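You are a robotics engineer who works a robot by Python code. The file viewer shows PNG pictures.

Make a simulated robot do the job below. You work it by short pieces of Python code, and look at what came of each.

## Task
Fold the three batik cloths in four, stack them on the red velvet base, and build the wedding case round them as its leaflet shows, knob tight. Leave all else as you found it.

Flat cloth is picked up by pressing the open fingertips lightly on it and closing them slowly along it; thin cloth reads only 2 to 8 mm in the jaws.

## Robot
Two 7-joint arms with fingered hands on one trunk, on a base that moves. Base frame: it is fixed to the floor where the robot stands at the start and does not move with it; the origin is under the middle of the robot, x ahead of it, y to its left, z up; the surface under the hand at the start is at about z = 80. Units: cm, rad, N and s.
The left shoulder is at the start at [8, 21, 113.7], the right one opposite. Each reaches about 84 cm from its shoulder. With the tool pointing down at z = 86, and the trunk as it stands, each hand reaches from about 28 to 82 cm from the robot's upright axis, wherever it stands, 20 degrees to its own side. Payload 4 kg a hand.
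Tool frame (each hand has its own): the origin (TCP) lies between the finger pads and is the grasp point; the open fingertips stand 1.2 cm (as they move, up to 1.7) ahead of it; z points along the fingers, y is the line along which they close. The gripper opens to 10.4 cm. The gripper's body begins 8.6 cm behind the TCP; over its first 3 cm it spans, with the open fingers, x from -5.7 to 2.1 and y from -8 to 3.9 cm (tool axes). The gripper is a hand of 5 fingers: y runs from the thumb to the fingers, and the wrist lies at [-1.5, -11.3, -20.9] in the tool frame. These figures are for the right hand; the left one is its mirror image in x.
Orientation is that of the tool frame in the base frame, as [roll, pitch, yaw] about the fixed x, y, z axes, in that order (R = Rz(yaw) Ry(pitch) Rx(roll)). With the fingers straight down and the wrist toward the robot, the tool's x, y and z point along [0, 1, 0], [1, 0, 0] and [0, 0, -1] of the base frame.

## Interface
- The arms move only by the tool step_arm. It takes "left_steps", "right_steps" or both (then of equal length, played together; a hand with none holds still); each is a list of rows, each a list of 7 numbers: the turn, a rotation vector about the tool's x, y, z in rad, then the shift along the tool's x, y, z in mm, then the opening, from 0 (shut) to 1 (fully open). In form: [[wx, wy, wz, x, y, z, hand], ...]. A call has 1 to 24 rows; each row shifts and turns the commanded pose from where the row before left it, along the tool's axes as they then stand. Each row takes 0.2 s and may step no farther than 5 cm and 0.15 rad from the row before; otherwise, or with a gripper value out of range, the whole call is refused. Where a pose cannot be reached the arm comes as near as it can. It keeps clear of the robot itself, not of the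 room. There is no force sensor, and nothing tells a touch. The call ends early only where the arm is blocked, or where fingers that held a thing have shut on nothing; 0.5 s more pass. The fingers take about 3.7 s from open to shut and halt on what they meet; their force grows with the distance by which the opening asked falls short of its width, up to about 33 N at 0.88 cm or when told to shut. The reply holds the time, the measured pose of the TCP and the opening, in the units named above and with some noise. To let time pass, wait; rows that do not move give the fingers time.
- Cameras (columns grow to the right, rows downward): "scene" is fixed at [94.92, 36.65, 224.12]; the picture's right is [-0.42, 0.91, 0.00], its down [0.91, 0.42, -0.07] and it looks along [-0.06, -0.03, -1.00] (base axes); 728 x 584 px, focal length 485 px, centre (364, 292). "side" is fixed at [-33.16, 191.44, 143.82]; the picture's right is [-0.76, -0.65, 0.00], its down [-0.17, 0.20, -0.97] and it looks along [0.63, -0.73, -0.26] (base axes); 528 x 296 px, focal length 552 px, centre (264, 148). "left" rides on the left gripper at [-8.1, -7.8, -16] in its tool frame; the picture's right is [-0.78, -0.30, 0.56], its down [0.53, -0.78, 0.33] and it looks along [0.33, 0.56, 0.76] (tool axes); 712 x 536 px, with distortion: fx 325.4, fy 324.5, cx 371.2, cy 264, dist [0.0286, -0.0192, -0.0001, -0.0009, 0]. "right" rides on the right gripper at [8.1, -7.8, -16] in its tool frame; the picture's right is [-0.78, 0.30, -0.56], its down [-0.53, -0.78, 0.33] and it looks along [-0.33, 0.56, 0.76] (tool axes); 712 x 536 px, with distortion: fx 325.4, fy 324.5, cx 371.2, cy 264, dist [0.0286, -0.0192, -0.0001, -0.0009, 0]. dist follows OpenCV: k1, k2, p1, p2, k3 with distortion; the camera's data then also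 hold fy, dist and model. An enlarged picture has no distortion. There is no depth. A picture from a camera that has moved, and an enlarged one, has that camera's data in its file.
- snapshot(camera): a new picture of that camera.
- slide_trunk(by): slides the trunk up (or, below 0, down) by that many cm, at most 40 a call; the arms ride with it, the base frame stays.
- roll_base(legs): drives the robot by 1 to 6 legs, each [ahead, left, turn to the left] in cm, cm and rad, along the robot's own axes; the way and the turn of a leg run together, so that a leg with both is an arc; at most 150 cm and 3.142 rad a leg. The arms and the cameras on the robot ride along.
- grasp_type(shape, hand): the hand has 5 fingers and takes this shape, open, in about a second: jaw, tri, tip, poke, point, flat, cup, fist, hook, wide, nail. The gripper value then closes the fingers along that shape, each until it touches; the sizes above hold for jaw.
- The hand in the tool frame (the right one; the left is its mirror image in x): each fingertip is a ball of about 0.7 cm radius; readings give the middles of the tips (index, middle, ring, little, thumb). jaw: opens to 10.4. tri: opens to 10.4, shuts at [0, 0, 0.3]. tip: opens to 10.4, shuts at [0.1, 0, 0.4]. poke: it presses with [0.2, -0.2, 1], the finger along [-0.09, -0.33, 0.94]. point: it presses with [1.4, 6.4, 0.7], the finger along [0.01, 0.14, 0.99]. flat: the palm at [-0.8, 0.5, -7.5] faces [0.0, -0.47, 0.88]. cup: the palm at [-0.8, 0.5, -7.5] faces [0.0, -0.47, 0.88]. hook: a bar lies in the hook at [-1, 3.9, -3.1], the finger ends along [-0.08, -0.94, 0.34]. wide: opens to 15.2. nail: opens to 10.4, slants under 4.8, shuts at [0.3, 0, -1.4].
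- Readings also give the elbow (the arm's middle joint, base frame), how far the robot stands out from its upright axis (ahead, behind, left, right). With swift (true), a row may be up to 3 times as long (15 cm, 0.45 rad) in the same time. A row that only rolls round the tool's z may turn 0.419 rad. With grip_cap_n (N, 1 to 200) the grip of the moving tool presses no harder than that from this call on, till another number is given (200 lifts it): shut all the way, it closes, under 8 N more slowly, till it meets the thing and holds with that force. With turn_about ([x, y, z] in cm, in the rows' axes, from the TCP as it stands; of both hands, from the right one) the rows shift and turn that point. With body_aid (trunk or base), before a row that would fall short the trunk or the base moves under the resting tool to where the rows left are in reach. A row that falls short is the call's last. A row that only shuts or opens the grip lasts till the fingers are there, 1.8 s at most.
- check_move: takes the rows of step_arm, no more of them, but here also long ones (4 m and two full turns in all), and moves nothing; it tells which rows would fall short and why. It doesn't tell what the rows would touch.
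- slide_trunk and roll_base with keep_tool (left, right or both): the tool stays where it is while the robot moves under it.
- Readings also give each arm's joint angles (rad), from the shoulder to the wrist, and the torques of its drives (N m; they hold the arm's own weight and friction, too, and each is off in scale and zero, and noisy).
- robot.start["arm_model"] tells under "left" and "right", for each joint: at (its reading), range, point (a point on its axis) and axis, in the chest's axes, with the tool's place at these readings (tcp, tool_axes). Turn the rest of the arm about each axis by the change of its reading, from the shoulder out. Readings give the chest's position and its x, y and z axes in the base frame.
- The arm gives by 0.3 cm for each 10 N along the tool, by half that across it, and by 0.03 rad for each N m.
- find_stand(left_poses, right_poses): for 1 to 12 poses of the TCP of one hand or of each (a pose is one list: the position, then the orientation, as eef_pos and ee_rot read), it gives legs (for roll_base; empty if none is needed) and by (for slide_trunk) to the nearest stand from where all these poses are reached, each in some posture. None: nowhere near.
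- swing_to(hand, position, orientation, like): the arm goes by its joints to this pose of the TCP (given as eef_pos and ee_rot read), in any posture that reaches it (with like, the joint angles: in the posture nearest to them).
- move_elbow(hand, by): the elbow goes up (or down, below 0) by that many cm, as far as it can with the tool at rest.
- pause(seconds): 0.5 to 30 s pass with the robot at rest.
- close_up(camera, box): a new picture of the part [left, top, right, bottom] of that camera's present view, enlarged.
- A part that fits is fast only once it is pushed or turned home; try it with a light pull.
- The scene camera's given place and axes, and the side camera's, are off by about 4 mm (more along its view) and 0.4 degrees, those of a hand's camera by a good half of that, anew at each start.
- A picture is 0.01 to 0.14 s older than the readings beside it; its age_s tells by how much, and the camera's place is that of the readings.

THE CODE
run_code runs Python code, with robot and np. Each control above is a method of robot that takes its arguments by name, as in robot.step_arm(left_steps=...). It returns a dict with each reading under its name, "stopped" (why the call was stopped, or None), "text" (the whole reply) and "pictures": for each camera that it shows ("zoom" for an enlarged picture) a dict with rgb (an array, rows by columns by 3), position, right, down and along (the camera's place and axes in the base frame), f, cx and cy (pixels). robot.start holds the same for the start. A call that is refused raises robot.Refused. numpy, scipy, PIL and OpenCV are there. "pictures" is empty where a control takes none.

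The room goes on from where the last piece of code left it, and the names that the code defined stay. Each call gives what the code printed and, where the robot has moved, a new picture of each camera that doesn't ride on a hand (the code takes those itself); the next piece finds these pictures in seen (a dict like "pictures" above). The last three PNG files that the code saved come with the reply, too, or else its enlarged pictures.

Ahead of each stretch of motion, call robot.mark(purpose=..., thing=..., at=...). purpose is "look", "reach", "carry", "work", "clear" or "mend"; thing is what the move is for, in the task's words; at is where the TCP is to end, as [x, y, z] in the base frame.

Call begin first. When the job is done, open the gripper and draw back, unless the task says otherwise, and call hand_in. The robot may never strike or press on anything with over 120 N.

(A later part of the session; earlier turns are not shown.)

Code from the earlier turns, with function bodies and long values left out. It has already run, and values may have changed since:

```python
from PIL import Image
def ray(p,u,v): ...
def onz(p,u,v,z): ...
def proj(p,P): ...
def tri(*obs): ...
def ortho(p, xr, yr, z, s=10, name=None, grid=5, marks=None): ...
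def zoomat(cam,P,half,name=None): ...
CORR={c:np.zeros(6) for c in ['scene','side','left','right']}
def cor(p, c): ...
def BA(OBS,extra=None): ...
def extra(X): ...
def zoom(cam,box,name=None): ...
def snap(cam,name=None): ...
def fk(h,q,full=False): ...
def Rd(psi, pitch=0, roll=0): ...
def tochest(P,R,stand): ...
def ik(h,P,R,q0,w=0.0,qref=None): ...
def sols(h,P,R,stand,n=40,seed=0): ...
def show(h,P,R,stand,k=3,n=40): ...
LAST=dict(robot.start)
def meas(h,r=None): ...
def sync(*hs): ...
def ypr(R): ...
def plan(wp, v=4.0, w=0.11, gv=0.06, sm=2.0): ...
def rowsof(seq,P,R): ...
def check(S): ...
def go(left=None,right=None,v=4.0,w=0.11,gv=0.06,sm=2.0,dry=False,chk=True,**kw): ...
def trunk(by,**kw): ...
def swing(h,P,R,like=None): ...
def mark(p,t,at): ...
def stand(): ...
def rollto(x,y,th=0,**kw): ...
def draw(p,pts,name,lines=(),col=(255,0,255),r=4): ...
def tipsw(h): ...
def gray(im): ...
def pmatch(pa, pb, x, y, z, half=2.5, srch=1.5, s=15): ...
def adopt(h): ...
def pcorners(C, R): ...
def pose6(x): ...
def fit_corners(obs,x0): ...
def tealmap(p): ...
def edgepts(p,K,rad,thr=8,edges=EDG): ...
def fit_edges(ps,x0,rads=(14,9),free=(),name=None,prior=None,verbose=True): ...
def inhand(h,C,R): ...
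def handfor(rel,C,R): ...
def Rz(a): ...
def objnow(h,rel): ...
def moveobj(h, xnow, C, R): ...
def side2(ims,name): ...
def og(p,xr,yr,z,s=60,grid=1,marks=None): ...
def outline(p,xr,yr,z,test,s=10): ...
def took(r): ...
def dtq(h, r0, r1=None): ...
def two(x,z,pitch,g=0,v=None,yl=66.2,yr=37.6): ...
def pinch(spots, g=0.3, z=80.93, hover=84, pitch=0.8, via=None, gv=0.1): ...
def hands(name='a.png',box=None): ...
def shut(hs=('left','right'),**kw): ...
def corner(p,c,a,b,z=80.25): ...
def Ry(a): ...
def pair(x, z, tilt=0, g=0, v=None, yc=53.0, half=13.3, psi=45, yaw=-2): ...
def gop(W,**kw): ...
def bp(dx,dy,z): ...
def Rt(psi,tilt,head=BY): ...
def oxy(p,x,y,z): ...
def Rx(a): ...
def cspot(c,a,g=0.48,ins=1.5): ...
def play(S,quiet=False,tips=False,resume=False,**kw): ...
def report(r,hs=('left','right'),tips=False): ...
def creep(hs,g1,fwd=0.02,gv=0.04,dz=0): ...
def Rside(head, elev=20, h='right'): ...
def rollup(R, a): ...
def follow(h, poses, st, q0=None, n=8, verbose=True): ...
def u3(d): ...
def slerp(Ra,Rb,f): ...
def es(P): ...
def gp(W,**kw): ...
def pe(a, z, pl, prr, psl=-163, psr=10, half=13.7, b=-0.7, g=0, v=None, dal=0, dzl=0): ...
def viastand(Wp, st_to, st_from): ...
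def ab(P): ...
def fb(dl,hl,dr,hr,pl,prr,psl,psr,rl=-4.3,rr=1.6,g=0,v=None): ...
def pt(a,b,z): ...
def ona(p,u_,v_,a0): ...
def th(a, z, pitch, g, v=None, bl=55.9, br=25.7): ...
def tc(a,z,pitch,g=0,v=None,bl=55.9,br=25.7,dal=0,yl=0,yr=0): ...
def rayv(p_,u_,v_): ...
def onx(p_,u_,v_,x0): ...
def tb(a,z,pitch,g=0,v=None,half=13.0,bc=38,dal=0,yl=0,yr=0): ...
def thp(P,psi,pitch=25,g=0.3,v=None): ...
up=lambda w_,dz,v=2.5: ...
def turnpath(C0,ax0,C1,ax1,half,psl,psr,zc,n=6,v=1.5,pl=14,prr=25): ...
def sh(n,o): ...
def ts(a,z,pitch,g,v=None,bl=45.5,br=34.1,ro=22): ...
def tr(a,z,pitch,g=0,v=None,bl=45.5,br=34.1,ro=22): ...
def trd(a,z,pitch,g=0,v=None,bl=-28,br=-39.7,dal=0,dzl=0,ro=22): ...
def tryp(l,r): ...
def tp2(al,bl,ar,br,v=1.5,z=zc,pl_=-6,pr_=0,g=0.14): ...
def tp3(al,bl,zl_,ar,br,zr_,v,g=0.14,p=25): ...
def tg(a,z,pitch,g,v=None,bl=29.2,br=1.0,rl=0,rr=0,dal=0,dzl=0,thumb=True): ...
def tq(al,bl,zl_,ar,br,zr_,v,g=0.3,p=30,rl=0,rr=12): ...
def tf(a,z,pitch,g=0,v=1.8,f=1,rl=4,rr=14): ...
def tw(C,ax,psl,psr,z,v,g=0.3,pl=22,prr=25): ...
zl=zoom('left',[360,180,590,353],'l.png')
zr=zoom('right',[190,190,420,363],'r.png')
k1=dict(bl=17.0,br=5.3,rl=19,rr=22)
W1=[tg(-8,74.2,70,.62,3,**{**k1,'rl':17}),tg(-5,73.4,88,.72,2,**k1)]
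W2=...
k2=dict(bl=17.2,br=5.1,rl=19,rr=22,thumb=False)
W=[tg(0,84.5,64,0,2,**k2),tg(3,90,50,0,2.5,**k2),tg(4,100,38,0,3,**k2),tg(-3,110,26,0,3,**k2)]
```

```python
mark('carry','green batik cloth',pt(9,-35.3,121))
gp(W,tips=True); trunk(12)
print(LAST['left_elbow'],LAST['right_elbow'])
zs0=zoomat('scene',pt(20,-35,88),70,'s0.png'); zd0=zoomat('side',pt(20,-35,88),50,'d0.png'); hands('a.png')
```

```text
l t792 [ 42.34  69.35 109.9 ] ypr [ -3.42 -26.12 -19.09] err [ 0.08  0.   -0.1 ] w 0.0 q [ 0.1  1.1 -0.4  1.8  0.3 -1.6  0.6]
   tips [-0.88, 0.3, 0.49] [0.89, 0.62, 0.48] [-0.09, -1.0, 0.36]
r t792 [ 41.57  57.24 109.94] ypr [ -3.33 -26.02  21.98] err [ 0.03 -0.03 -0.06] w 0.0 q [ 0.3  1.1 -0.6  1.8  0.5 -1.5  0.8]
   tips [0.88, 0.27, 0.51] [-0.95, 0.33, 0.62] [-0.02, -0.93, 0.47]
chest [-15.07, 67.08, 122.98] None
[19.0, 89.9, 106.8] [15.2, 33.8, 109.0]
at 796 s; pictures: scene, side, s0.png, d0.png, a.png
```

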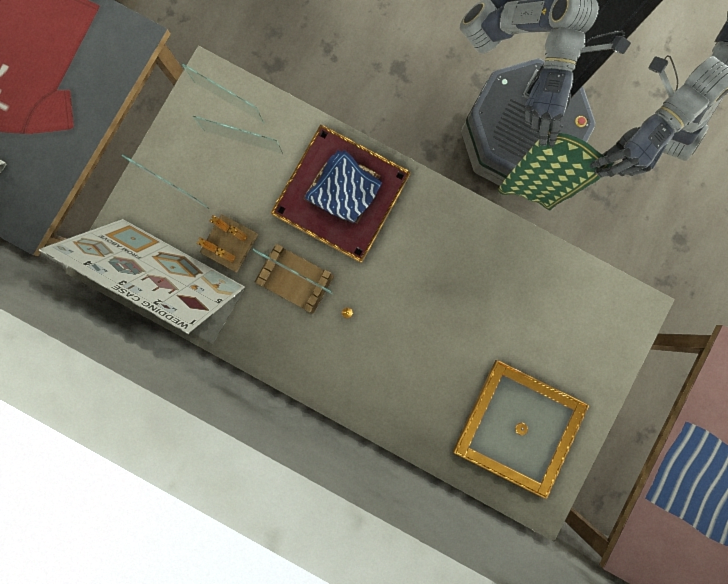

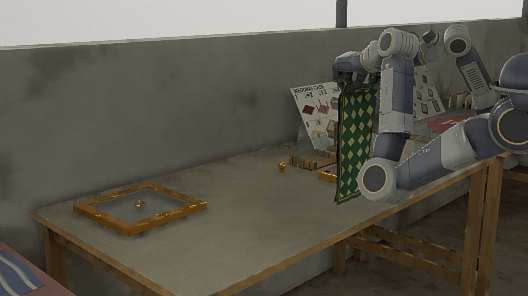

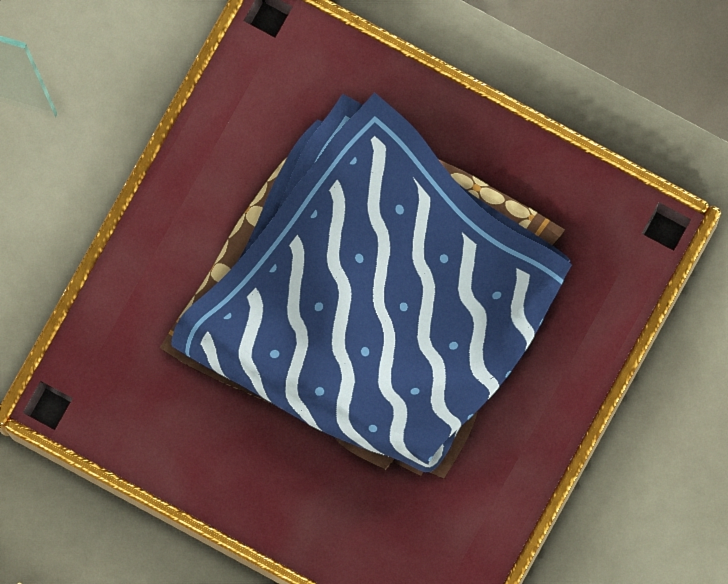

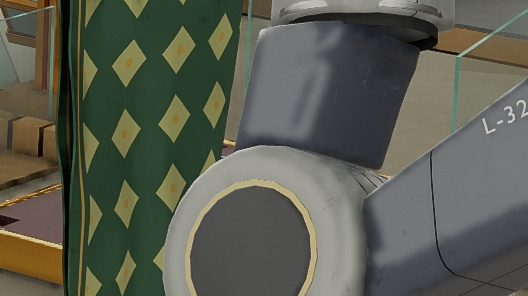

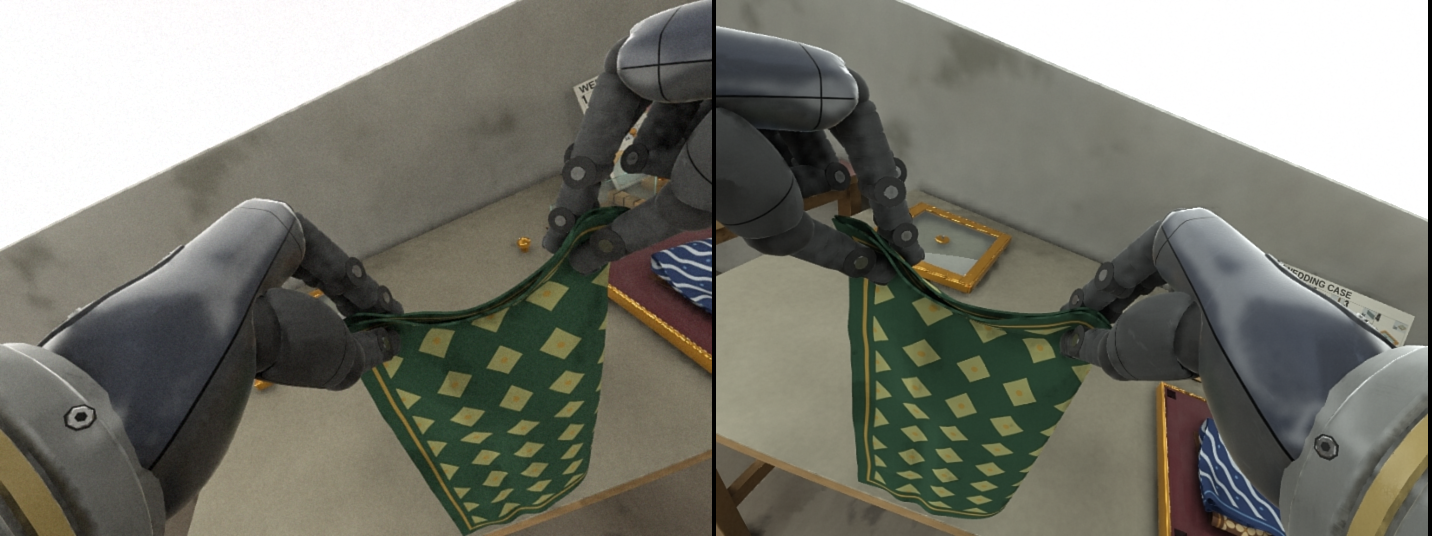

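```python
rollto(-0.5,19.5,-3.3)
print(ab(meas('left')[0]),ab(meas('right')[0]))
zs=zoomat('scene',pt(16,-35,92),70,'s.png'); zd=zoomat('side',pt(18,-35,90),55,'d.png')
for n,u,v,z in [('NR',377,93,87),('NL',571,260,85.5),('FL',432,472,87),('FR',172,335,86.5)]: print(n,np.round(ab(onz(zs0,u,v,z)),1))
```

```text
base [ -0.81  18.5   -3.27 122.98] None
[ 14.5 -30.4 121.9] [ 14.5 -42.5 121.9]
NR [  9.5 -40.   87. ]
NL [ 12.2 -26.2  85.5]
FL [ 26.8 -27.2  87. ]
FR [ 26.8 -43.6  86.5]
at 800 s; pictures: scene, side, s.png, d.png
```

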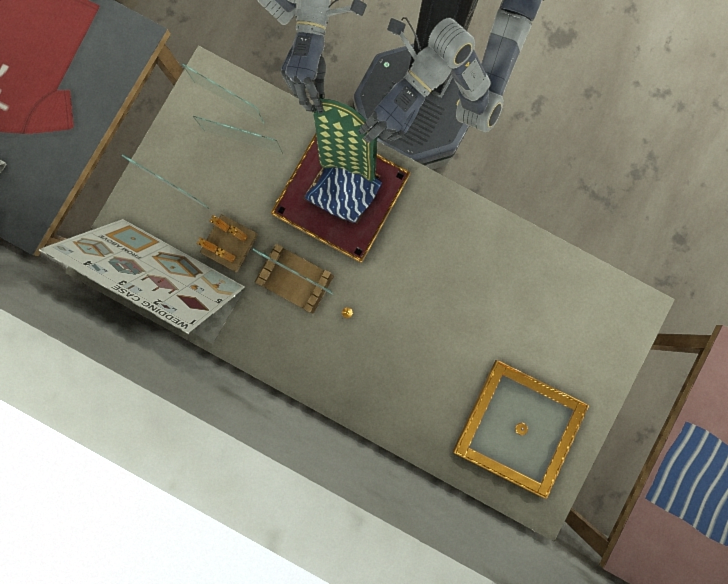

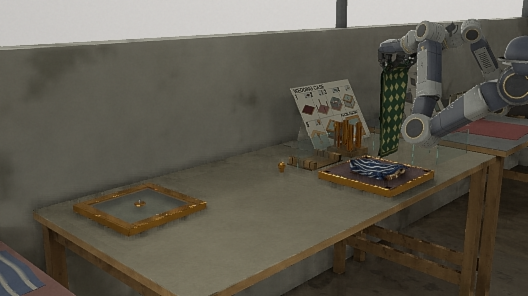

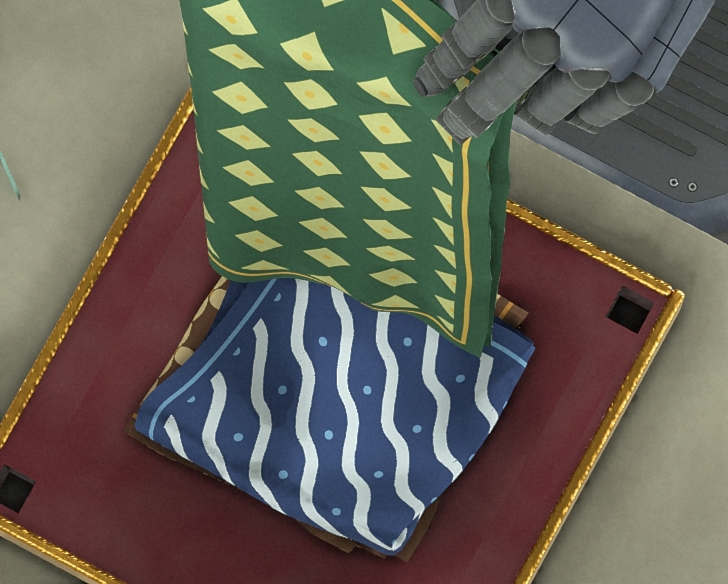

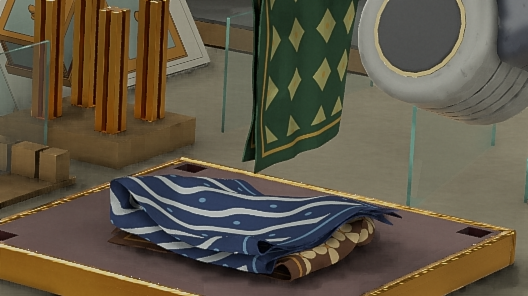

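```python
sh('tailL far',[(zs,478,356),(zd,243,161)]); sh('tailL near',[(zs,494,322),(zd,254,173)]); sh('tailR',[(zs,212,272),(zd,338,135)])
sh('blue NL',[(zs,535,347),(zd,264,258)]); sh('dot',[(zs,417,429),(zd,203,209)]); sh('dot2',[(zs,460,379),(zd,236,224)]); sh('dot3',[(zs,408,342),(zd,279,210)]); sh('FL top',[(zs,400,545),(zd,112,183)])
```

```text
tailL far [58.13 22.95 90.78] [ 15.6 -28.2  90.8] [0.24, 0.24]
tailL near [56.44 23.2  90.37] [ 13.9 -28.   90.4] [0.32, 0.32]
tailR [59.1   7.31 89.16] [ 17.5 -43.7  89.2] [0.83, 0.83]
blue NL [54.71 25.08 84.59] [ 12.1 -26.2  84.6] [0.1, 0.1]
dot [62.1  21.17 85.95] [ 19.7 -29.7  85.9] [0.13, 0.13]
dot2 [58.57 22.2  85.74] [ 16.1 -28.9  85.7] [0.0, 0.0]
dot3 [57.57 18.46 86.04] [ 15.3 -32.7  86. ] [0.46, 0.46]
FL top [68.74 23.26 87.21] [ 26.2 -27.2  87.2] [0.05, 0.05]
at 800 s; pictures: none, as the robot has not moved
```

```python
k3=dict(bl=-29.65,br=-41.75,rl=19,rr=22,thumb=False)
Wa=[tg(9.2,120.3,18,0,1.4,**k3)]
W=[tg(9.5,118.2,18,0,1.2,**k3),tg(13.7,114.8,18,0,1.6,**k3),tg(21,108.5,20,0,2,**k3),tg(29,100.7,24,0,2,**k3)]
assert tryp([w_[0] for w_ in Wa+W],[w_[1] for w_ in Wa+W])
gp(Wa,sm=1)
zs=zoomat('scene',pt(14,-35,90),70,'s0.png'); zd=zoomat('side',pt(16,-35,90),55,'d0.png')
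```

```text
22 True every row is in reach
l t802 [ 51.62  21.92 120.29] ypr [ -3.2  -18.12 -19.21] err [-0.03  0.07 -0.01] w 0.0 q [ 0.1  1.1 -0.4  1.9  0.4 -1.9  0.7]
r t802 [ 50.88   9.85 120.3 ] ypr [ -3.37 -18.    21.8 ] err [-0.04  0.07  0.  ] w 0.0 q [ 0.3  1.2 -0.6  2.   0.6 -1.7  0.9]
at 802 s; pictures: scene, side, s0.png, d0.png
```

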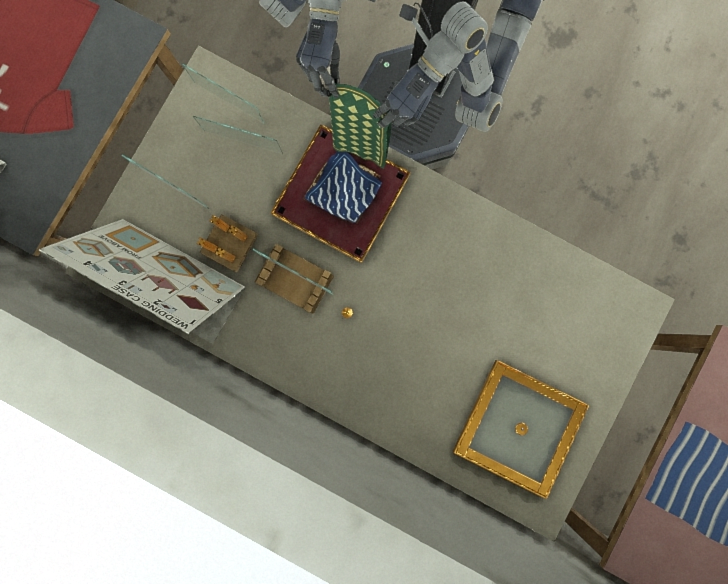

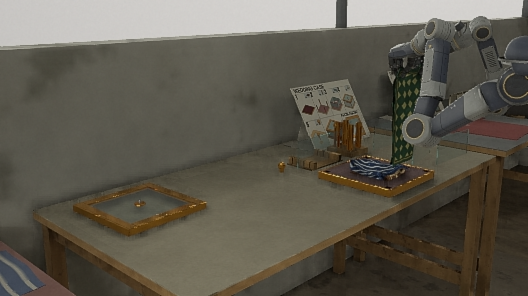

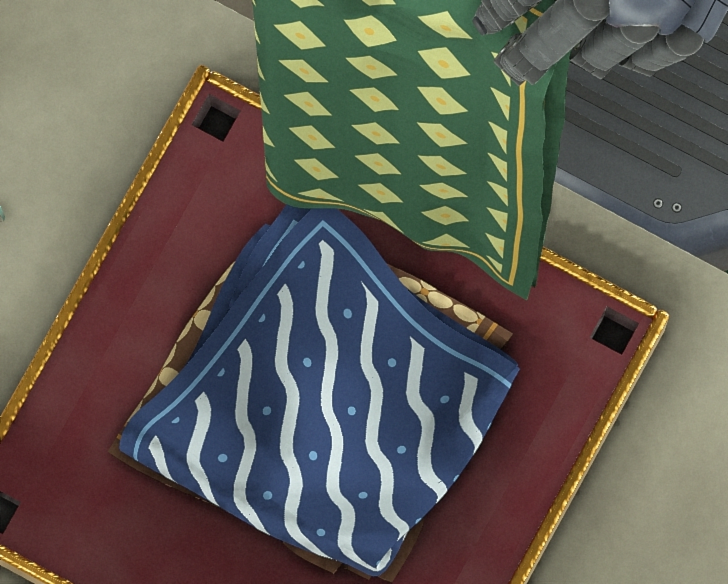

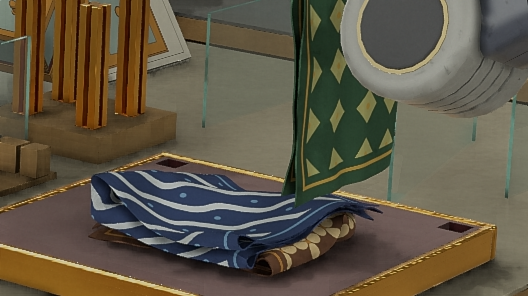

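```python
W=[tg(10.6,118.0,18,0,1.2,**k3),tg(14.3,114.4,18,0,1.6,**k3),tg(21.2,108.3,20,0,2,**k3),tg(29,100.7,24,0,2,**k3)]
mark('work','green batik cloth',pt(13.6,-35.4,90))
gp(W,sm=1)
zs=zoomat('scene',pt(20,-35,88),70,'s.png'); zd=zoomat('side',pt(20,-35,90),60,'d.png'); hands('a.png')
```

```text
l t806 [ 71.32  20.74 100.66] ypr [ -3.5  -24.   -18.81] err [-0.09  0.07 -0.04] w 0.0 q [ 0.1  0.8 -0.5  1.2  0.3 -0.8  0.4]
r t806 [ 70.65   8.73 100.68] ypr [ -3.68 -23.82  22.08] err [-0.04  0.14 -0.02] w 0.0 q [ 0.3  0.9 -0.8  1.2  0.4 -0.8  0.6]
at 807 s; pictures: scene, side, s.png, d.png, a.png
```

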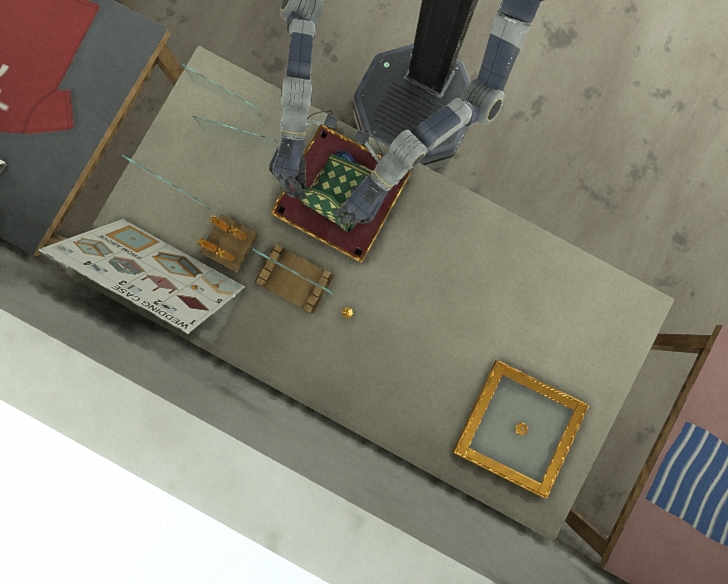

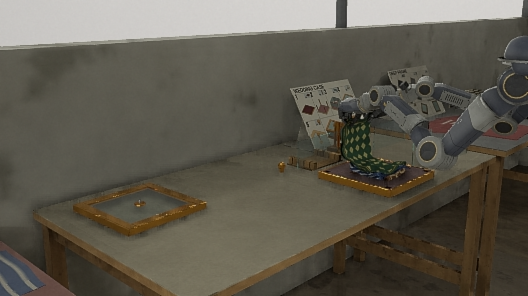

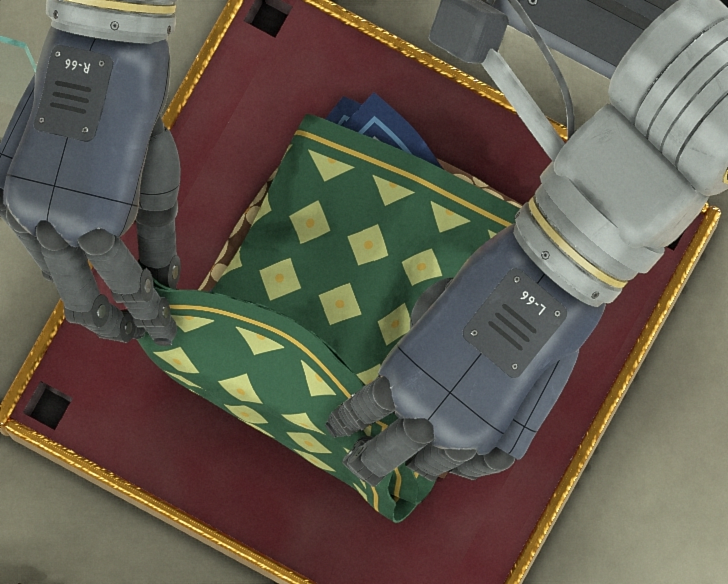

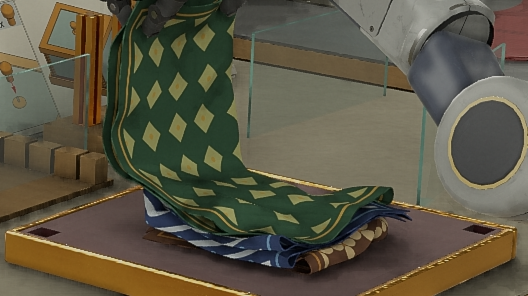

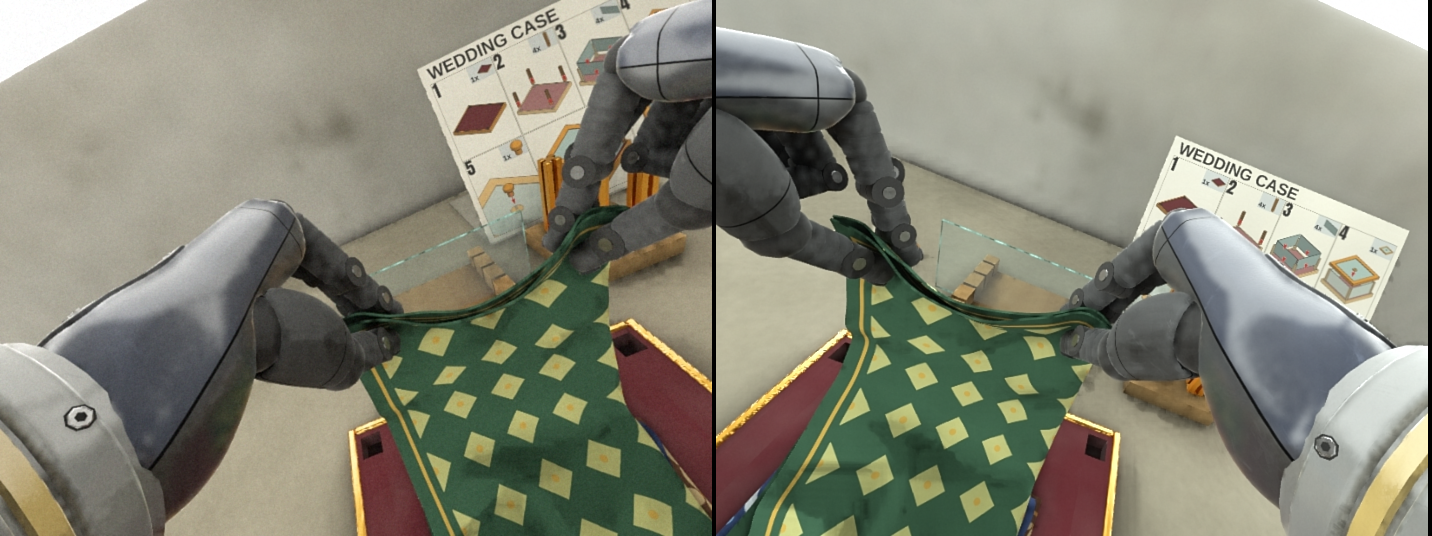

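```python
sh('tailR',[(zs,305,114),(zd,392,189)]); 
for z in [85.3,85.8]: print('tailL',np.round(ab(onz(zd,314,247,z)),1))
print(np.round(ab(onz(zs,520,208,86.5)),1)); sh('dia',[(zs,367,245),(zd,282,185)]) 
```

```text
tailR [53.95  8.23 86.3 ] [ 12.3 -43.1  86.3] [0.07, 0.07]
tailL [ 10.1 -27.3  85.3]
tailL [  9.3 -26.   85.8]
[ 11.3 -30.   86.5]
dia [59.96 15.01 87.16] [ 17.9 -36.   87.2] [0.64, 0.64]
at 807 s; pictures: none, as the robot has not moved
```

```python
def t4(a,z,p,g=0,v=1.5,dal=0,dzl=0,db=0): return tg(a,z,p,g,v,bl=-29.5+db,br=-41.6+db,rl=19,rr=22,thumb=False,dal=dal,dzl=dzl)
W=[t4(33.3,96.5,27,dal=.5),t4(34,93.3,36,v=1.2,dal=.5),t4(29,92.3,46,db=.1),t4(22,92.0,52,db=.3,dal=-.6),t4(17.3,91.6,54,db=.4,dal=-1.4,dzl=-.3)]
assert tryp([w_[0] for w_ in W],[w_[1] for w_ in W])
gp(W,sm=1)
zs=zoomat('scene',pt(20,-35,88),70,'s.png'); zd=zoomat('side',pt(20,-35,90),60,'d.png'); hands('a.png')
```

```text
22 True every row is in reach
l t812 [58.28 22.08 91.33] ypr [ -3.19 -53.98 -19.03] err [-0.09  0.08  0.03] w 0.0 q [ 0.7  0.1 -1.   1.5 -0.1  0.1  0.3]
r t812 [59.06  9.85 91.56] ypr [ -3.42 -54.09  22.05] err [ 0.02  0.01 -0.04] w 0.0 q [ 0.4  0.1 -0.7  1.4 -0.1  0.1  0.4]
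at 812 s; pictures: scene, side, s.png, d.png, a.png
```

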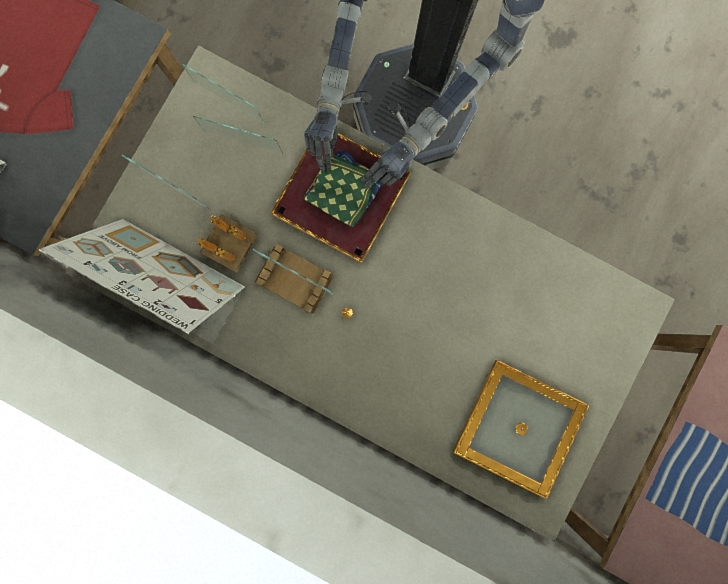

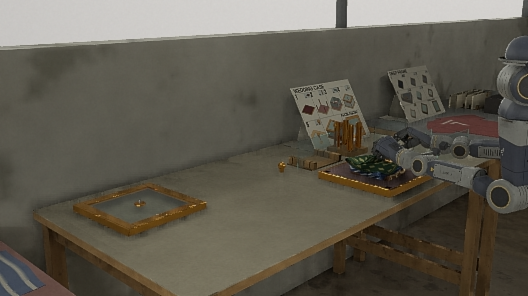

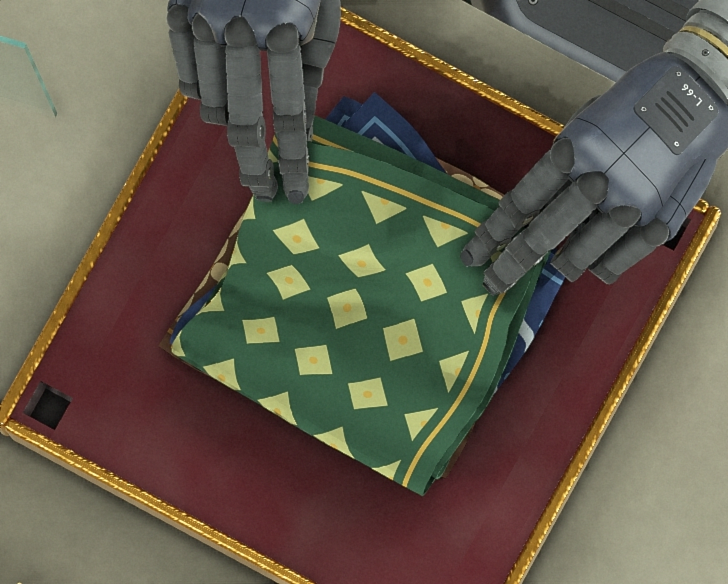

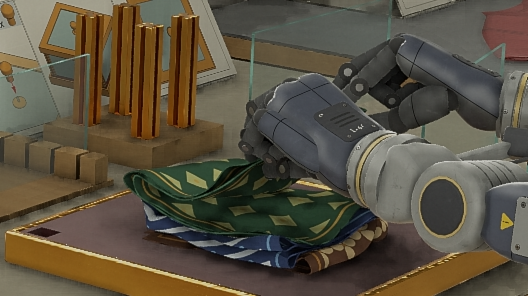

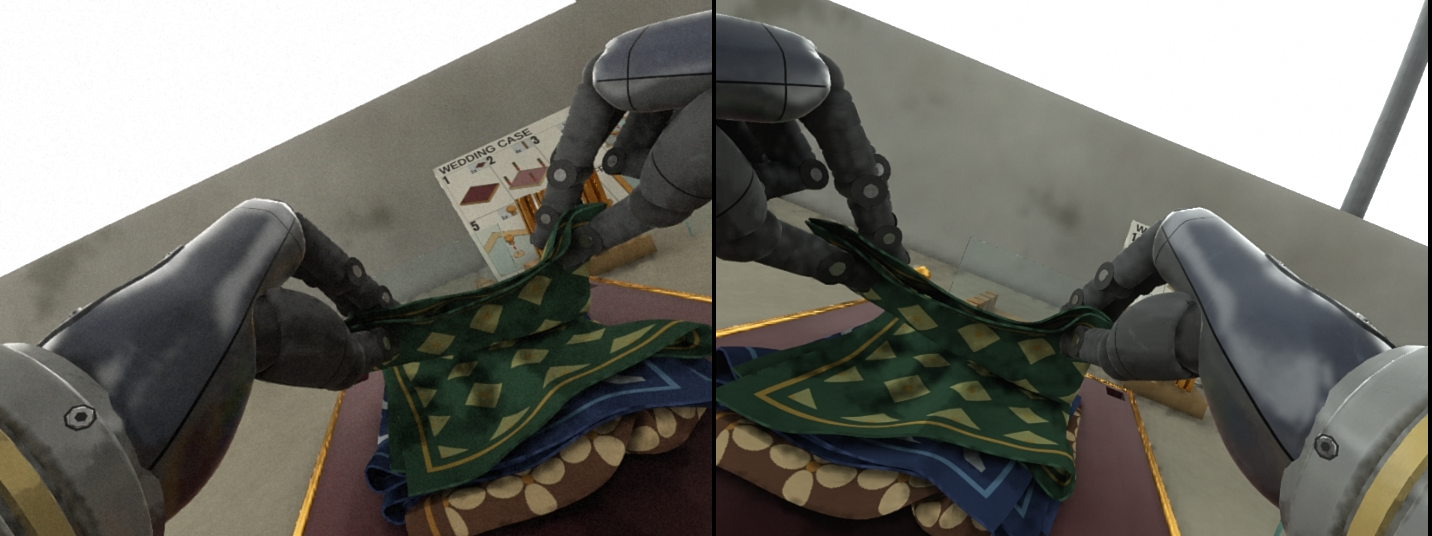

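```python
pl=snap('left'); pr=snap('right')
sh('tailL line',[(pl,430,472),(pr,755-716,395)]); sh('tailL',[(pl,408,497),(zd,314,247)]); sh('tailL low',[(pl,390,470),(pr,722-716,385)])
sh('tail mid tri',[(pl,505,415),(pr,885-716,416)]); sh('tailR',[(pl,711,335),(pr,1062-716,497)])
for u,v,z in [(315,140,92),(410,178,90.8),(492,205,91.8)]: print('held',np.round(ab(onz(zs,u,v,z)),1))
sh('foldL',[(zs,425,495),(zd,124,178)])
print(ab(meas('left')[0]),ab(meas('right')[0]))
```

```text
tailL line [54.59 22.34 84.73] [ 12.1 -29.   84.7] [0.11, 0.11]
tailL [53.04 23.46 85.08] [ 10.5 -28.   85.1] [0.0, 0.0]
tailL low [55.26 24.17 84.66] [ 12.7 -27.1  84.7] [0.3, 0.3]
tail mid tri [56.76 17.63 84.33] [ 14.6 -33.6  84.3] [0.0, 0.0]
tailR [53.39  8.63 85.92] [ 11.7 -42.8  85.9] [0.17, 0.17]
held [ 14.9 -40.7  92. ]
held [ 13.9 -35.5  90.8]
held [ 13.4 -30.7  91.8]
foldL [70.76 23.52 87.46] [ 28.2 -26.9  87.5] [0.02, 0.02]
[ 15.8 -29.   91.3] [ 17.3 -41.2  91.6]
at 812 s; pictures: none, as the robot has not moved
```

```python
kk=dict(dal=-0.5,dzl=-1.3,db=0.15)
gp([t4(14.8,89.8,56,0,0.8,**kk)],sm=1)
mark('clear','green batik cloth',pt(5,-35,91))
gp([t4(15.1,90.5,56,.18,0.5,**kk)],sm=0,gv=0.05)
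gp([t4(11,90.4,56,.2,0.8,**kk),t4(6.5,91.5,54,.2,1.5,**kk)],sm=1)
zs=zoomat('scene',pt(20,-35,88),70,'s.png'); zd=zoomat('side',pt(20,-35,88),50,'d.png'); hands('a.png')
```

```text
l t814 [56.64 21.96 88.49] ypr [ -3.68 -55.83 -18.8 ] err [-0.11  0.11 -0.01] w 0.0 q [ 0.8 -0.  -1.   1.4 -0.3  0.3  0.5]
r t814 [56.48  9.77 89.81] ypr [ -3.23 -55.72  21.83] err [-0.05  0.03  0.01] w 0.0 q [ 0.6  0.  -0.8  1.4 -0.3  0.2  0.5]
l t815 [56.99 21.89 89.23] ypr [ -3.68 -55.83 -18.8 ] err [-0.06  0.06  0.03] w 1.88 q [ 0.8 -0.  -1.   1.4 -0.3  0.2  0.4]
r t815 [56.89  9.77 90.49] ypr [ -3.35 -55.72  21.83] err [ 0.06  0.05 -0.01] w 2.0 q [ 0.6  0.  -0.8  1.4 -0.3  0.2  0.5]
l t818 [48.42 22.46 90.18] ypr [ -3.3  -54.12 -19.21] err [-0.05  0.12 -0.02] w 2.04 q [ 0.5 -0.4 -0.5  1.7 -0.9  0.3  0.9]
r t818 [48.27 10.23 91.54] ypr [ -3.35 -54.07  21.83] err [ 0.02 -0.01  0.04] w 2.12 q [ 0.3 -0.3 -0.5  1.7 -0.9  0.2  1. ]
at 818 s; pictures: scene, side, s.png, d.png, a.png
```

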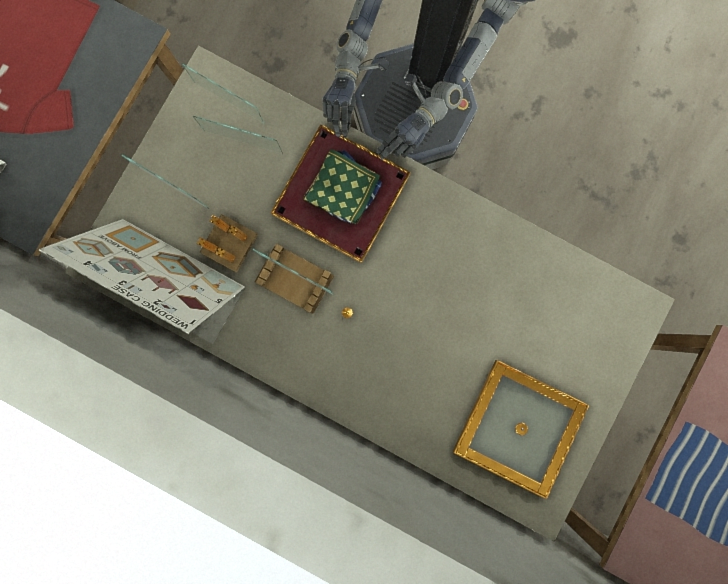

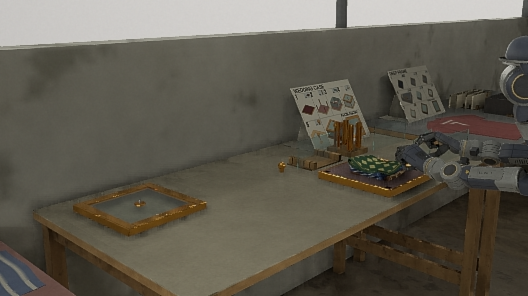

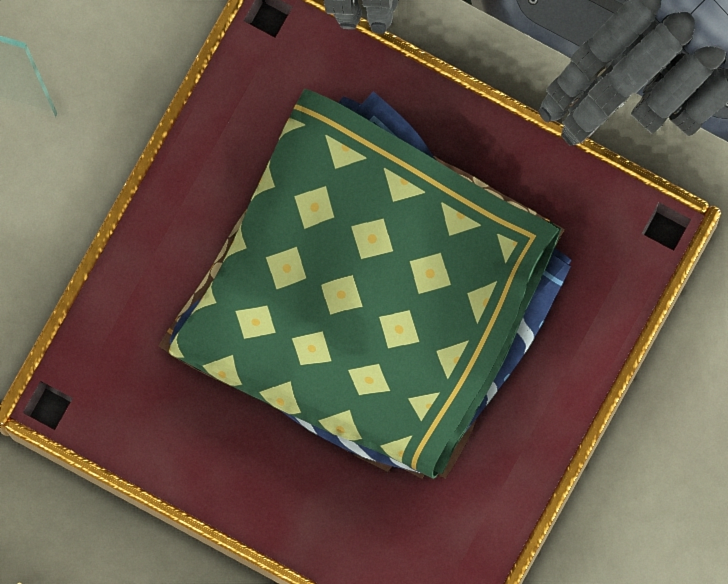

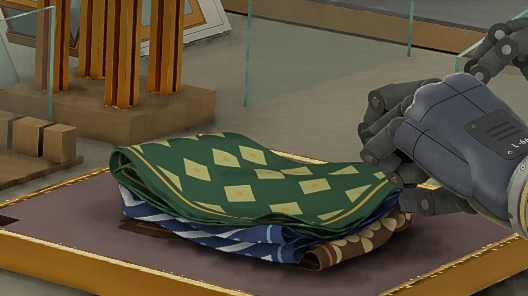

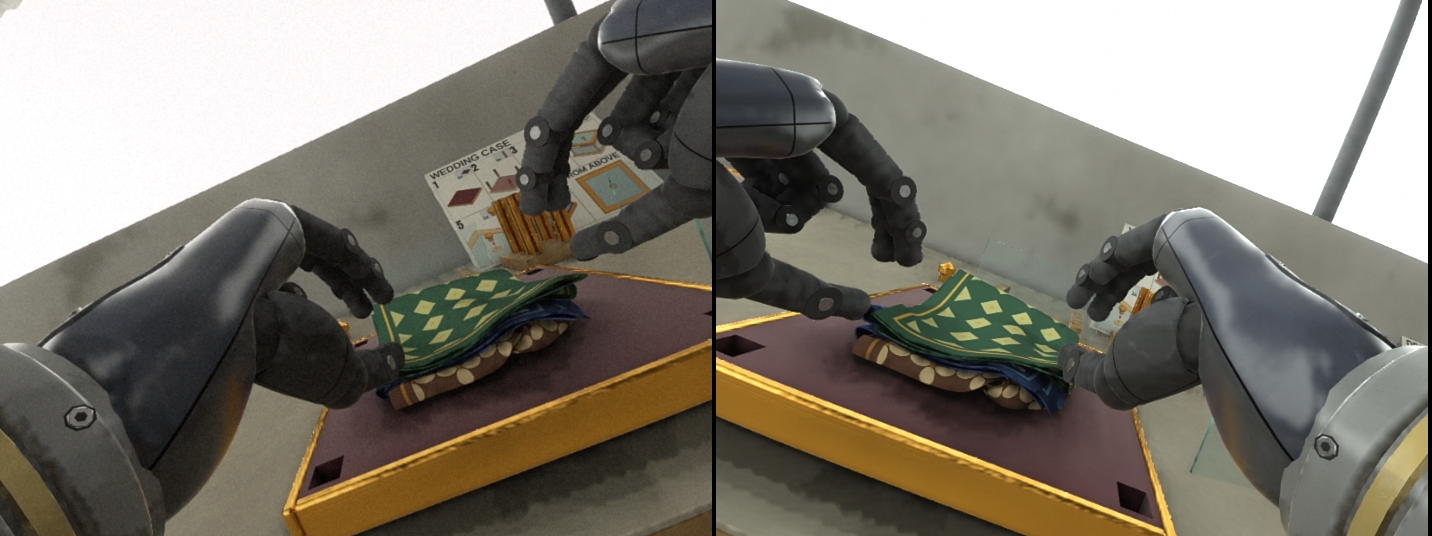

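```python
z1=zoom('scene',[35,215,250,340]); Image.fromarray(z1['rgb']).rotate(180+25,expand=True,resample=Image.BICUBIC).save('a.png')
zs=zoomat('scene',[90,-8.5,90],35,'s.png'); zd=zoomat('side',[90,-8.5,88],30,'d.png')
```

```text
at 818 s; pictures: a.png, s.png, d.png
```

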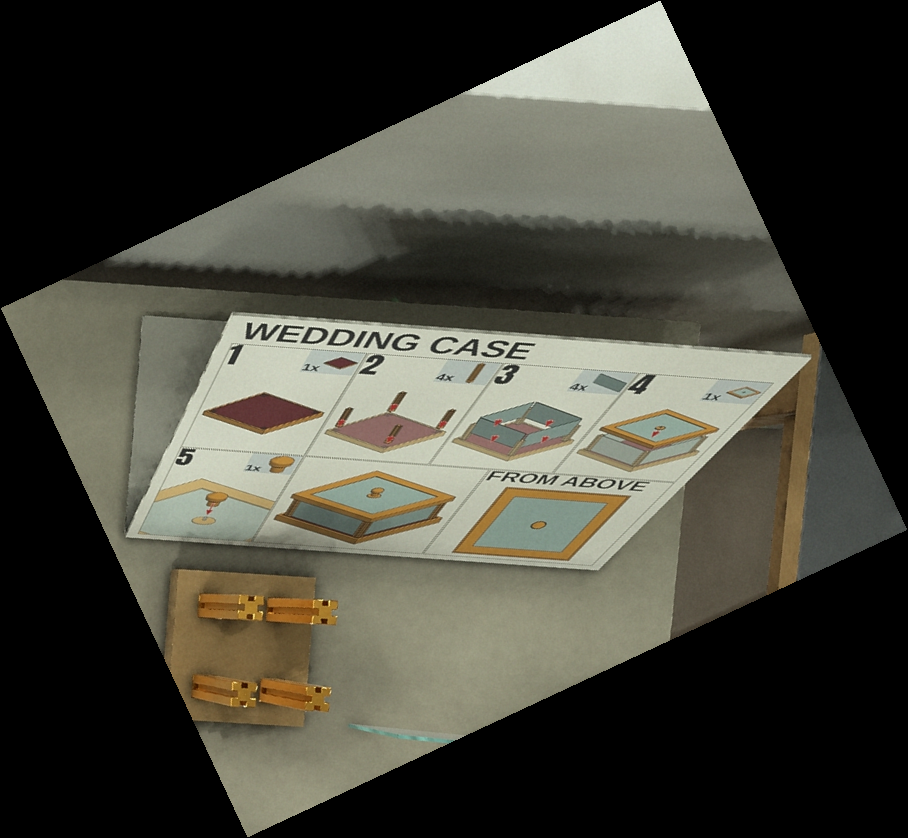

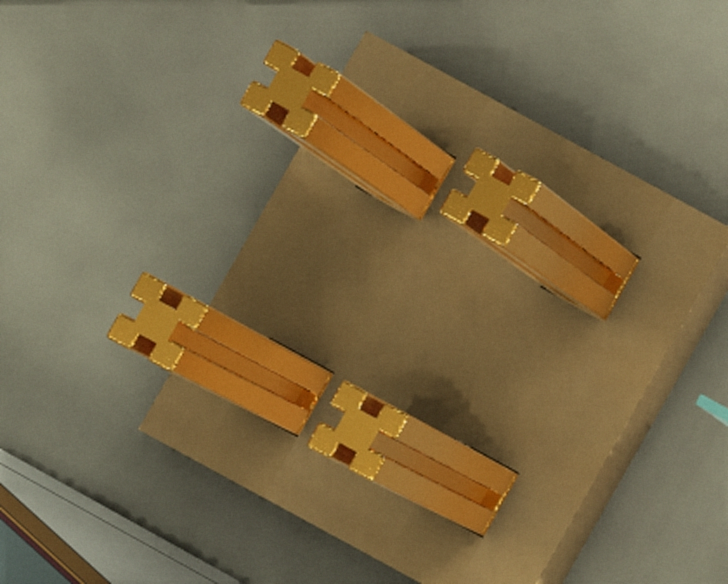

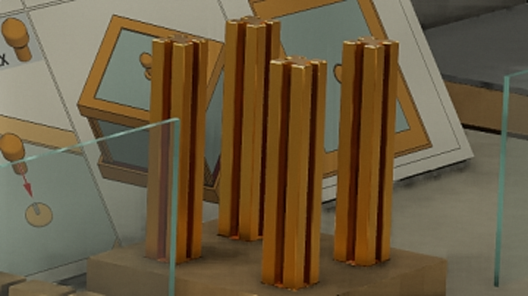

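```python
print(CORR)
POST=[(86.46,-5.35),(86.09,-11.31),(93.46,-5.75),(93.11,-11.78)]
SOCK=dict(FR=(74.4,1.42),FL=(75.92,27.36),NL=(49.93,29.0),NR=(48.42,3.03))
for st in [(18,15,-3.3,123),(20,12,-3.3,128),(22,15,-3.3,130)]:
    print(st)
    for n,P,ps in [('p0',[*POST[0],91.4],-3.4),('p3',[*POST[3],91.4],-3.4),('p3up',[*POST[3],104],-3.4),('FR',[*SOCK['FR'],91.4],-3.4),('FL',[*SOCK['FL'],91.4],-3.4),('NL0',[*SOCK['NL'],91.4],-3.4),('NL90',[*SOCK['NL'],91.4],86.6),('NR0',[*SOCK['NR'],91.4],-3.4),('NR90',[*SOCK['NR'],91.4],86.6),('near',[49.2,16,102],-3.4),('p4',[89.55,13.65,89.4],-3.4)]:
        o=sols('right',P,Rd(ps),st,n=14)
        print('  ',n,len(o),(np.round(o[0][0],2),np.round(o[0][1],1),np.round(o[0][2],0)) if o else None)
```

```text
{'scene': array([-0.  ,  0.01, -0.01,  0.1 ,  0.23, -0.41]), 'side': array([-0.  ,  0.  ,  0.  ,  0.12, -0.04,  0.35]), 'left': array([-0.  ,  0.  ,  0.  ,  0.07,  0.09,  0.2 ]), 'right': array([ 0.  ,  0.  ,  0.  ,  0.06, -0.04, -0.15])}
(18, 15, -3.3, 123)
   p0 9 (np.float64(0.86), array([-0.3,  0.9,  0.6,  1. , -0.4, -1.1, -0.2]), array([ 29., -12., -19.]))
   p3 8 (np.float64(0.33), array([-0.1,  1.2,  0.6,  0.4, -0.5, -0.9, -0.2]), array([ 35., -18., -11.]))
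   p3up 8 (np.float64(0.45), array([-0.1,  1.4,  0.6,  0.5, -0.5, -1.2, -0.2]), array([ 37., -17.,  -6.]))
   FR 9 (np.float64(0.78), array([-1. ,  0.9,  1.2,  1.5, -0.6, -1.2, -0.3]), array([ 19.,  -2., -20.]))
   FL 8 (np.float64(0.82), array([-1. ,  1. ,  0.6,  0.9, -0.9, -1.2,  0.6]), array([ 20.,   0., -18.]))
   NL0 12 (np.float64(0.27), array([-1.5,  0.5,  0.3,  1.6, -0.8, -1.7,  0.9]), array([  8.,  -8., -27.]))
   NL90 11 (np.float64(0.75), array([ 0. ,  0.8, -1.2,  1.7,  0.9, -1.3, -0.2]), array([ 29., -23., -21.]))
   NR0 12 (np.float64(0.18), array([ 0.5,  1.5, -2.2,  2.4,  0.4, -1.5,  2.1]), array([ 33., -37.,  -2.]))
   NR90 2 (np.float64(0.48), array([ 1.1,  1.4, -1.9,  2.1, -1.5,  0.8,  2.4]), array([ 19., -48.,  -5.]))
   near 7 (np.float64(0.05), array([ 1. , -1.1, -1.8,  2.1, -1.3, -1.4,  0.1]), array([ -7.,   1., -14.]))
   p4 10 (np.float64(0.35), array([-0.6,  1.3,  1.1,  0.4, -1.2, -0.8,  0.3]), array([ 30.,  -4., -10.]))
(20, 12, -3.3, 128)
   p0 9 (np.float64(0.94), array([-0.4,  0.8,  0.6,  1. , -0.3, -1.1, -0.1]), array([ 26., -12., -22.]))
   p3 7 (np.float64(0.45), array([-0.1,  1.1,  0.6,  0.5, -0.4, -0.9, -0.2]), array([ 33., -16., -15.]))
   p3up 9 (np.float64(0.65), array([-0.2,  1.2,  0.7,  0.7, -0.5, -1.2, -0.2]), array([ 35., -14., -11.]))
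   FR 9 (np.float64(0.78), array([-1.1,  0.7,  1.2,  1.5, -0.6, -1.1, -0.1]), array([ 15.,  -4., -24.]))
   FL 8 (np.float64(0.72), array([-1. ,  0.9,  0.4,  0.8, -0.8, -1.1,  0.8]), array([ 20.,  -1., -19.]))
   NL0 12 (np.float64(0.33), array([-1.5,  0.5,  0.3,  1.4, -0.7, -1.6,  1.1]), array([  8.,  -9., -27.]))
   NL90 11 (np.float64(0.81), array([-0.1,  0.6, -1.1,  1.6,  0.7, -1.2, -0.2]), array([ 25., -21., -25.]))
   NR0 12 (np.float64(0.31), array([-1.1, -0.4,  0.2,  2.3, -0.5, -1.5,  0.9]), array([  2., -32., -27.]))
   NR90 9 (np.float64(0.47), array([ 1.1,  1.1, -2. ,  2.1, -1.8,  0.8,  2.5]), array([ 18., -46., -12.]))
   near 9 (np.float64(0.32), array([-0.3,  1.8, -2. ,  2.1,  1.2, -1.5,  2.4]), array([ 36., -15.,   9.]))
   p4 9 (np.float64(0.27), array([-0.6,  1.1,  0.6,  0.3,  2.3,  0.8, -2.6]), array([ 30.,  -6., -14.]))
(22, 15, -3.3, 130)
   p0 9 (np.float64(0.96), array([ 0.4,  0.8, -0.8,  1.1,  0.3, -1.1,  0.4]), array([ 26., -30., -22.]))
   p3 8 (np.float64(0.56), array([-0.1,  1. ,  0.6,  0.6, -0.3, -0.9, -0.3]), array([ 32., -17., -18.]))
   p3up 9 (np.float64(0.78), array([-0.2,  1.1,  0.7,  0.8, -0.4, -1.2, -0.3]), array([ 34., -15., -14.]))
   FR 9 (np.float64(0.76), array([-0.6,  0.3,  0.5,  1.6, -0.2, -1.2,  0.1]), array([ 14., -15., -29.]))
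   FL 9 (np.float64(0.84), array([-1. ,  0.8,  0.4,  0.9, -0.7, -1.2,  0.7]), array([ 18.,  -4., -23.]))
   NL0 12 (np.float64(0.31), array([-1.6,  0.3,  0.3,  1.6, -0.7, -1.7,  1.2]), array([  7., -13., -29.]))
   NL90 10 (np.float64(0.74), array([-0.1,  0.4, -1. ,  1.7,  0.6, -1.3, -0.4]), array([ 18., -22., -28.]))
   NR0 12 (np.float64(0.28), array([-1. , -0.6,  0.1,  2.3, -0.5, -1.3,  1. ]), array([ -2., -36., -24.]))
   NR90 8 (np.float64(0.46), array([ 1.4,  1. , -2.1,  2.1, -1.9,  1. ,  2.3]), array([ 10., -46., -16.]))
   near 9 (np.float64(0.37), array([-0.2,  1.7, -2. ,  2.2,  1. , -1.6,  2.5]), array([ 37., -16.,   5.]))
   p4 9 (np.float64(0.53), array([-0.7,  1.1,  1.1,  0.6, -1. , -0.8,  0.3]), array([ 26.,  -3., -16.]))
at 818 s; pictures: none, as the robot has not moved
```

```python
st=(21,14,-3.3,131)
q0=[0.4,0.8,-0.8,1.1,0.3,-1.1,0.4]
def fe(h,poses,st,q0,n=10):
    o=follow(h,poses,st,q0=q0,n=n,verbose=False)
    for (P_,_),(q,err,mg) in zip(poses,o):
        el=Rz(st[2])@fk(h,q,True)[2][3]+[st[0]+.3,st[1],st[3]]; print('  ',np.round(P_,0),'err %.1f mg %.2f'%(err,mg),np.round(q,1),'elbow',np.round(el,0))
    return o[-1][0]
R0=Rd(-3.4); R9=Rd(86.6)
print('NR90'); fe('right',[([*POST[3],91.4],R0),([*POST[3],104],R0),([70,-2,103],Rd(40)),([*SOCK['NR'],97],R9),([*SOCK['NR'],91.4],R9)],st,q0)
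print('NR0'); fe('right',[([*POST[3],104],R0),([*SOCK['NR'],97],R0),([*SOCK['NR'],91.4],R0)],st,q0)
print('NL90'); fe('right',[([*POST[2],104],R0),([*SOCK['NL'],102],R9),([*SOCK['NL'],91.4],R9)],st,q0)
print('near'); fe('right',[([50.8,-28,88.6],R0),([50.8,-28,104],R0),([49.2,16,104],R0),([49.2,16,91],R0)],st,q0)
print('left park')
for P_,R_ in [([66,49,92],Rd(-90,20)),([62,48,95],Rd(-70,15)),([70,50,94],Rd(-100,15))]:
    fe('left',[([60,40,100],R0),(P_,R_)],st,q0)
print(np.round(LAST['left_joint angles'],1),np.round(LAST['right_joint angles'],1))
```

```text
NR90
   [ 93. -12.  91.] err 0.0 mg 0.44 [ 0.2  1.  -0.7  0.5  0.5 -0.8  0.1] elbow [ 52. -15. 115.]
   [ 93. -12. 104.] err 0.0 mg 0.70 [ 0.3  1.2 -0.7  0.7  0.5 -1.1  0.2] elbow [ 53. -17. 118.]
   [ 70  -2 103] err 0.0 mg 0.49 [ 0.7  0.7 -0.9  1.7  0.8 -1.5 -0.3] elbow [ 40. -20. 107.]
   [48.  3. 97.] err 0.5 mg 0.00 [ 1.  -0.1 -1.   2.1  0.6 -2.  -1.3] elbow [ 24.  -4. 101.]
   [48.  3. 91.] err 0.0 mg 0.10 [ 1.  -0.3 -0.8  2.   0.5 -1.9 -1.6] elbow [ 22.  -1. 102.]
NR0
   [ 93. -12. 104.] err 0.0 mg 0.70 [ 0.3  1.2 -0.7  0.7  0.5 -1.1  0.2] elbow [ 53. -17. 118.]
   [48.  3. 97.] err 0.0 mg 0.19 [ 0.5 -0.8 -0.8  2.4 -0.6 -1.1  0.1] elbow [  8.   3. 111.]
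   [48.  3. 91.] err 0.0 mg 0.33 [ 0.4 -0.8 -0.7  2.2 -0.5 -0.9  0.1] elbow [  7.   3. 112.]
NL90
   [ 93.  -6. 104.] err 0.0 mg 0.69 [ 0.2  1.2 -0.7  0.7  0.5 -1.1  0.3] elbow [ 54. -15. 118.]
   [ 50.  29. 102.] err 0.0 mg 0.61 [-0.1  0.7 -1.1  1.8  0.8 -1.4 -0.1] elbow [ 47.  -8. 108.]
   [50. 29. 91.] err 0.0 mg 0.86 [ 0.   0.5 -1.2  1.6  0.7 -1.2 -0.3] elbow [ 42. -10. 105.]
near
   [ 51. -28.  89.] err 0.0 mg 0.29 [ 1.6 -0.1 -0.5  1.9  0.5 -1.5 -1. ] elbow [ 27.  -3. 101.]
   [ 51. -28. 104.] err 0.0 mg 0.13 [ 1.5  0.3 -0.5  2.1  0.7 -1.9 -0.6] elbow [ 27. -14. 102.]
   [ 49.  16. 104.] err 0.0 mg 0.29 [ 0.8 -0.9 -1.7  2.1 -1.2 -1.4  0.3] elbow [ 12.   9. 111.]
   [49. 16. 91.] err 0.0 mg 0.49 [ 0.5 -0.7 -1.2  1.9 -1.  -1.1  0.6] elbow [ 11.   2. 108.]
left park
   [ 60  40 100] err 0.0 mg 0.32 [ 1.2 -0.  -0.8  2.2  0.2 -1.6 -0.4] elbow [ 28.  33. 101.]
   [66 49 92] err 0.0 mg 0.09 [ 1.   0.8 -0.7  0.7  1.4 -1.9 -2. ] elbow [ 41.  53. 110.]
   [ 60  40 100] err 0.0 mg 0.32 [ 1.2 -0.  -0.8  2.2  0.2 -1.6 -0.4] elbow [ 28.  33. 101.]
   [62 48 95] err 0.0 mg 0.12 [ 1.3  0.5 -0.7  1.3  1.3 -1.9 -1.6] elbow [ 33.  48. 104.]
   [ 60  40 100] err 0.0 mg 0.32 [ 1.2 -0.  -0.8  2.2  0.2 -1.6 -0.4] elbow [ 28.  33. 101.]
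   [70 50 94] err 0.0 mg 0.07 [ 0.8  1.  -0.8  0.5  1.4 -1.9 -2.1] elbow [ 47.  54. 115.]
[ 0.5 -0.4 -0.5  1.7 -0.9  0.3  0.9] [ 0.3 -0.3 -0.5  1.7 -0.9  0.2  1. ]
at 818 s; pictures: none, as the robot has not moved
```

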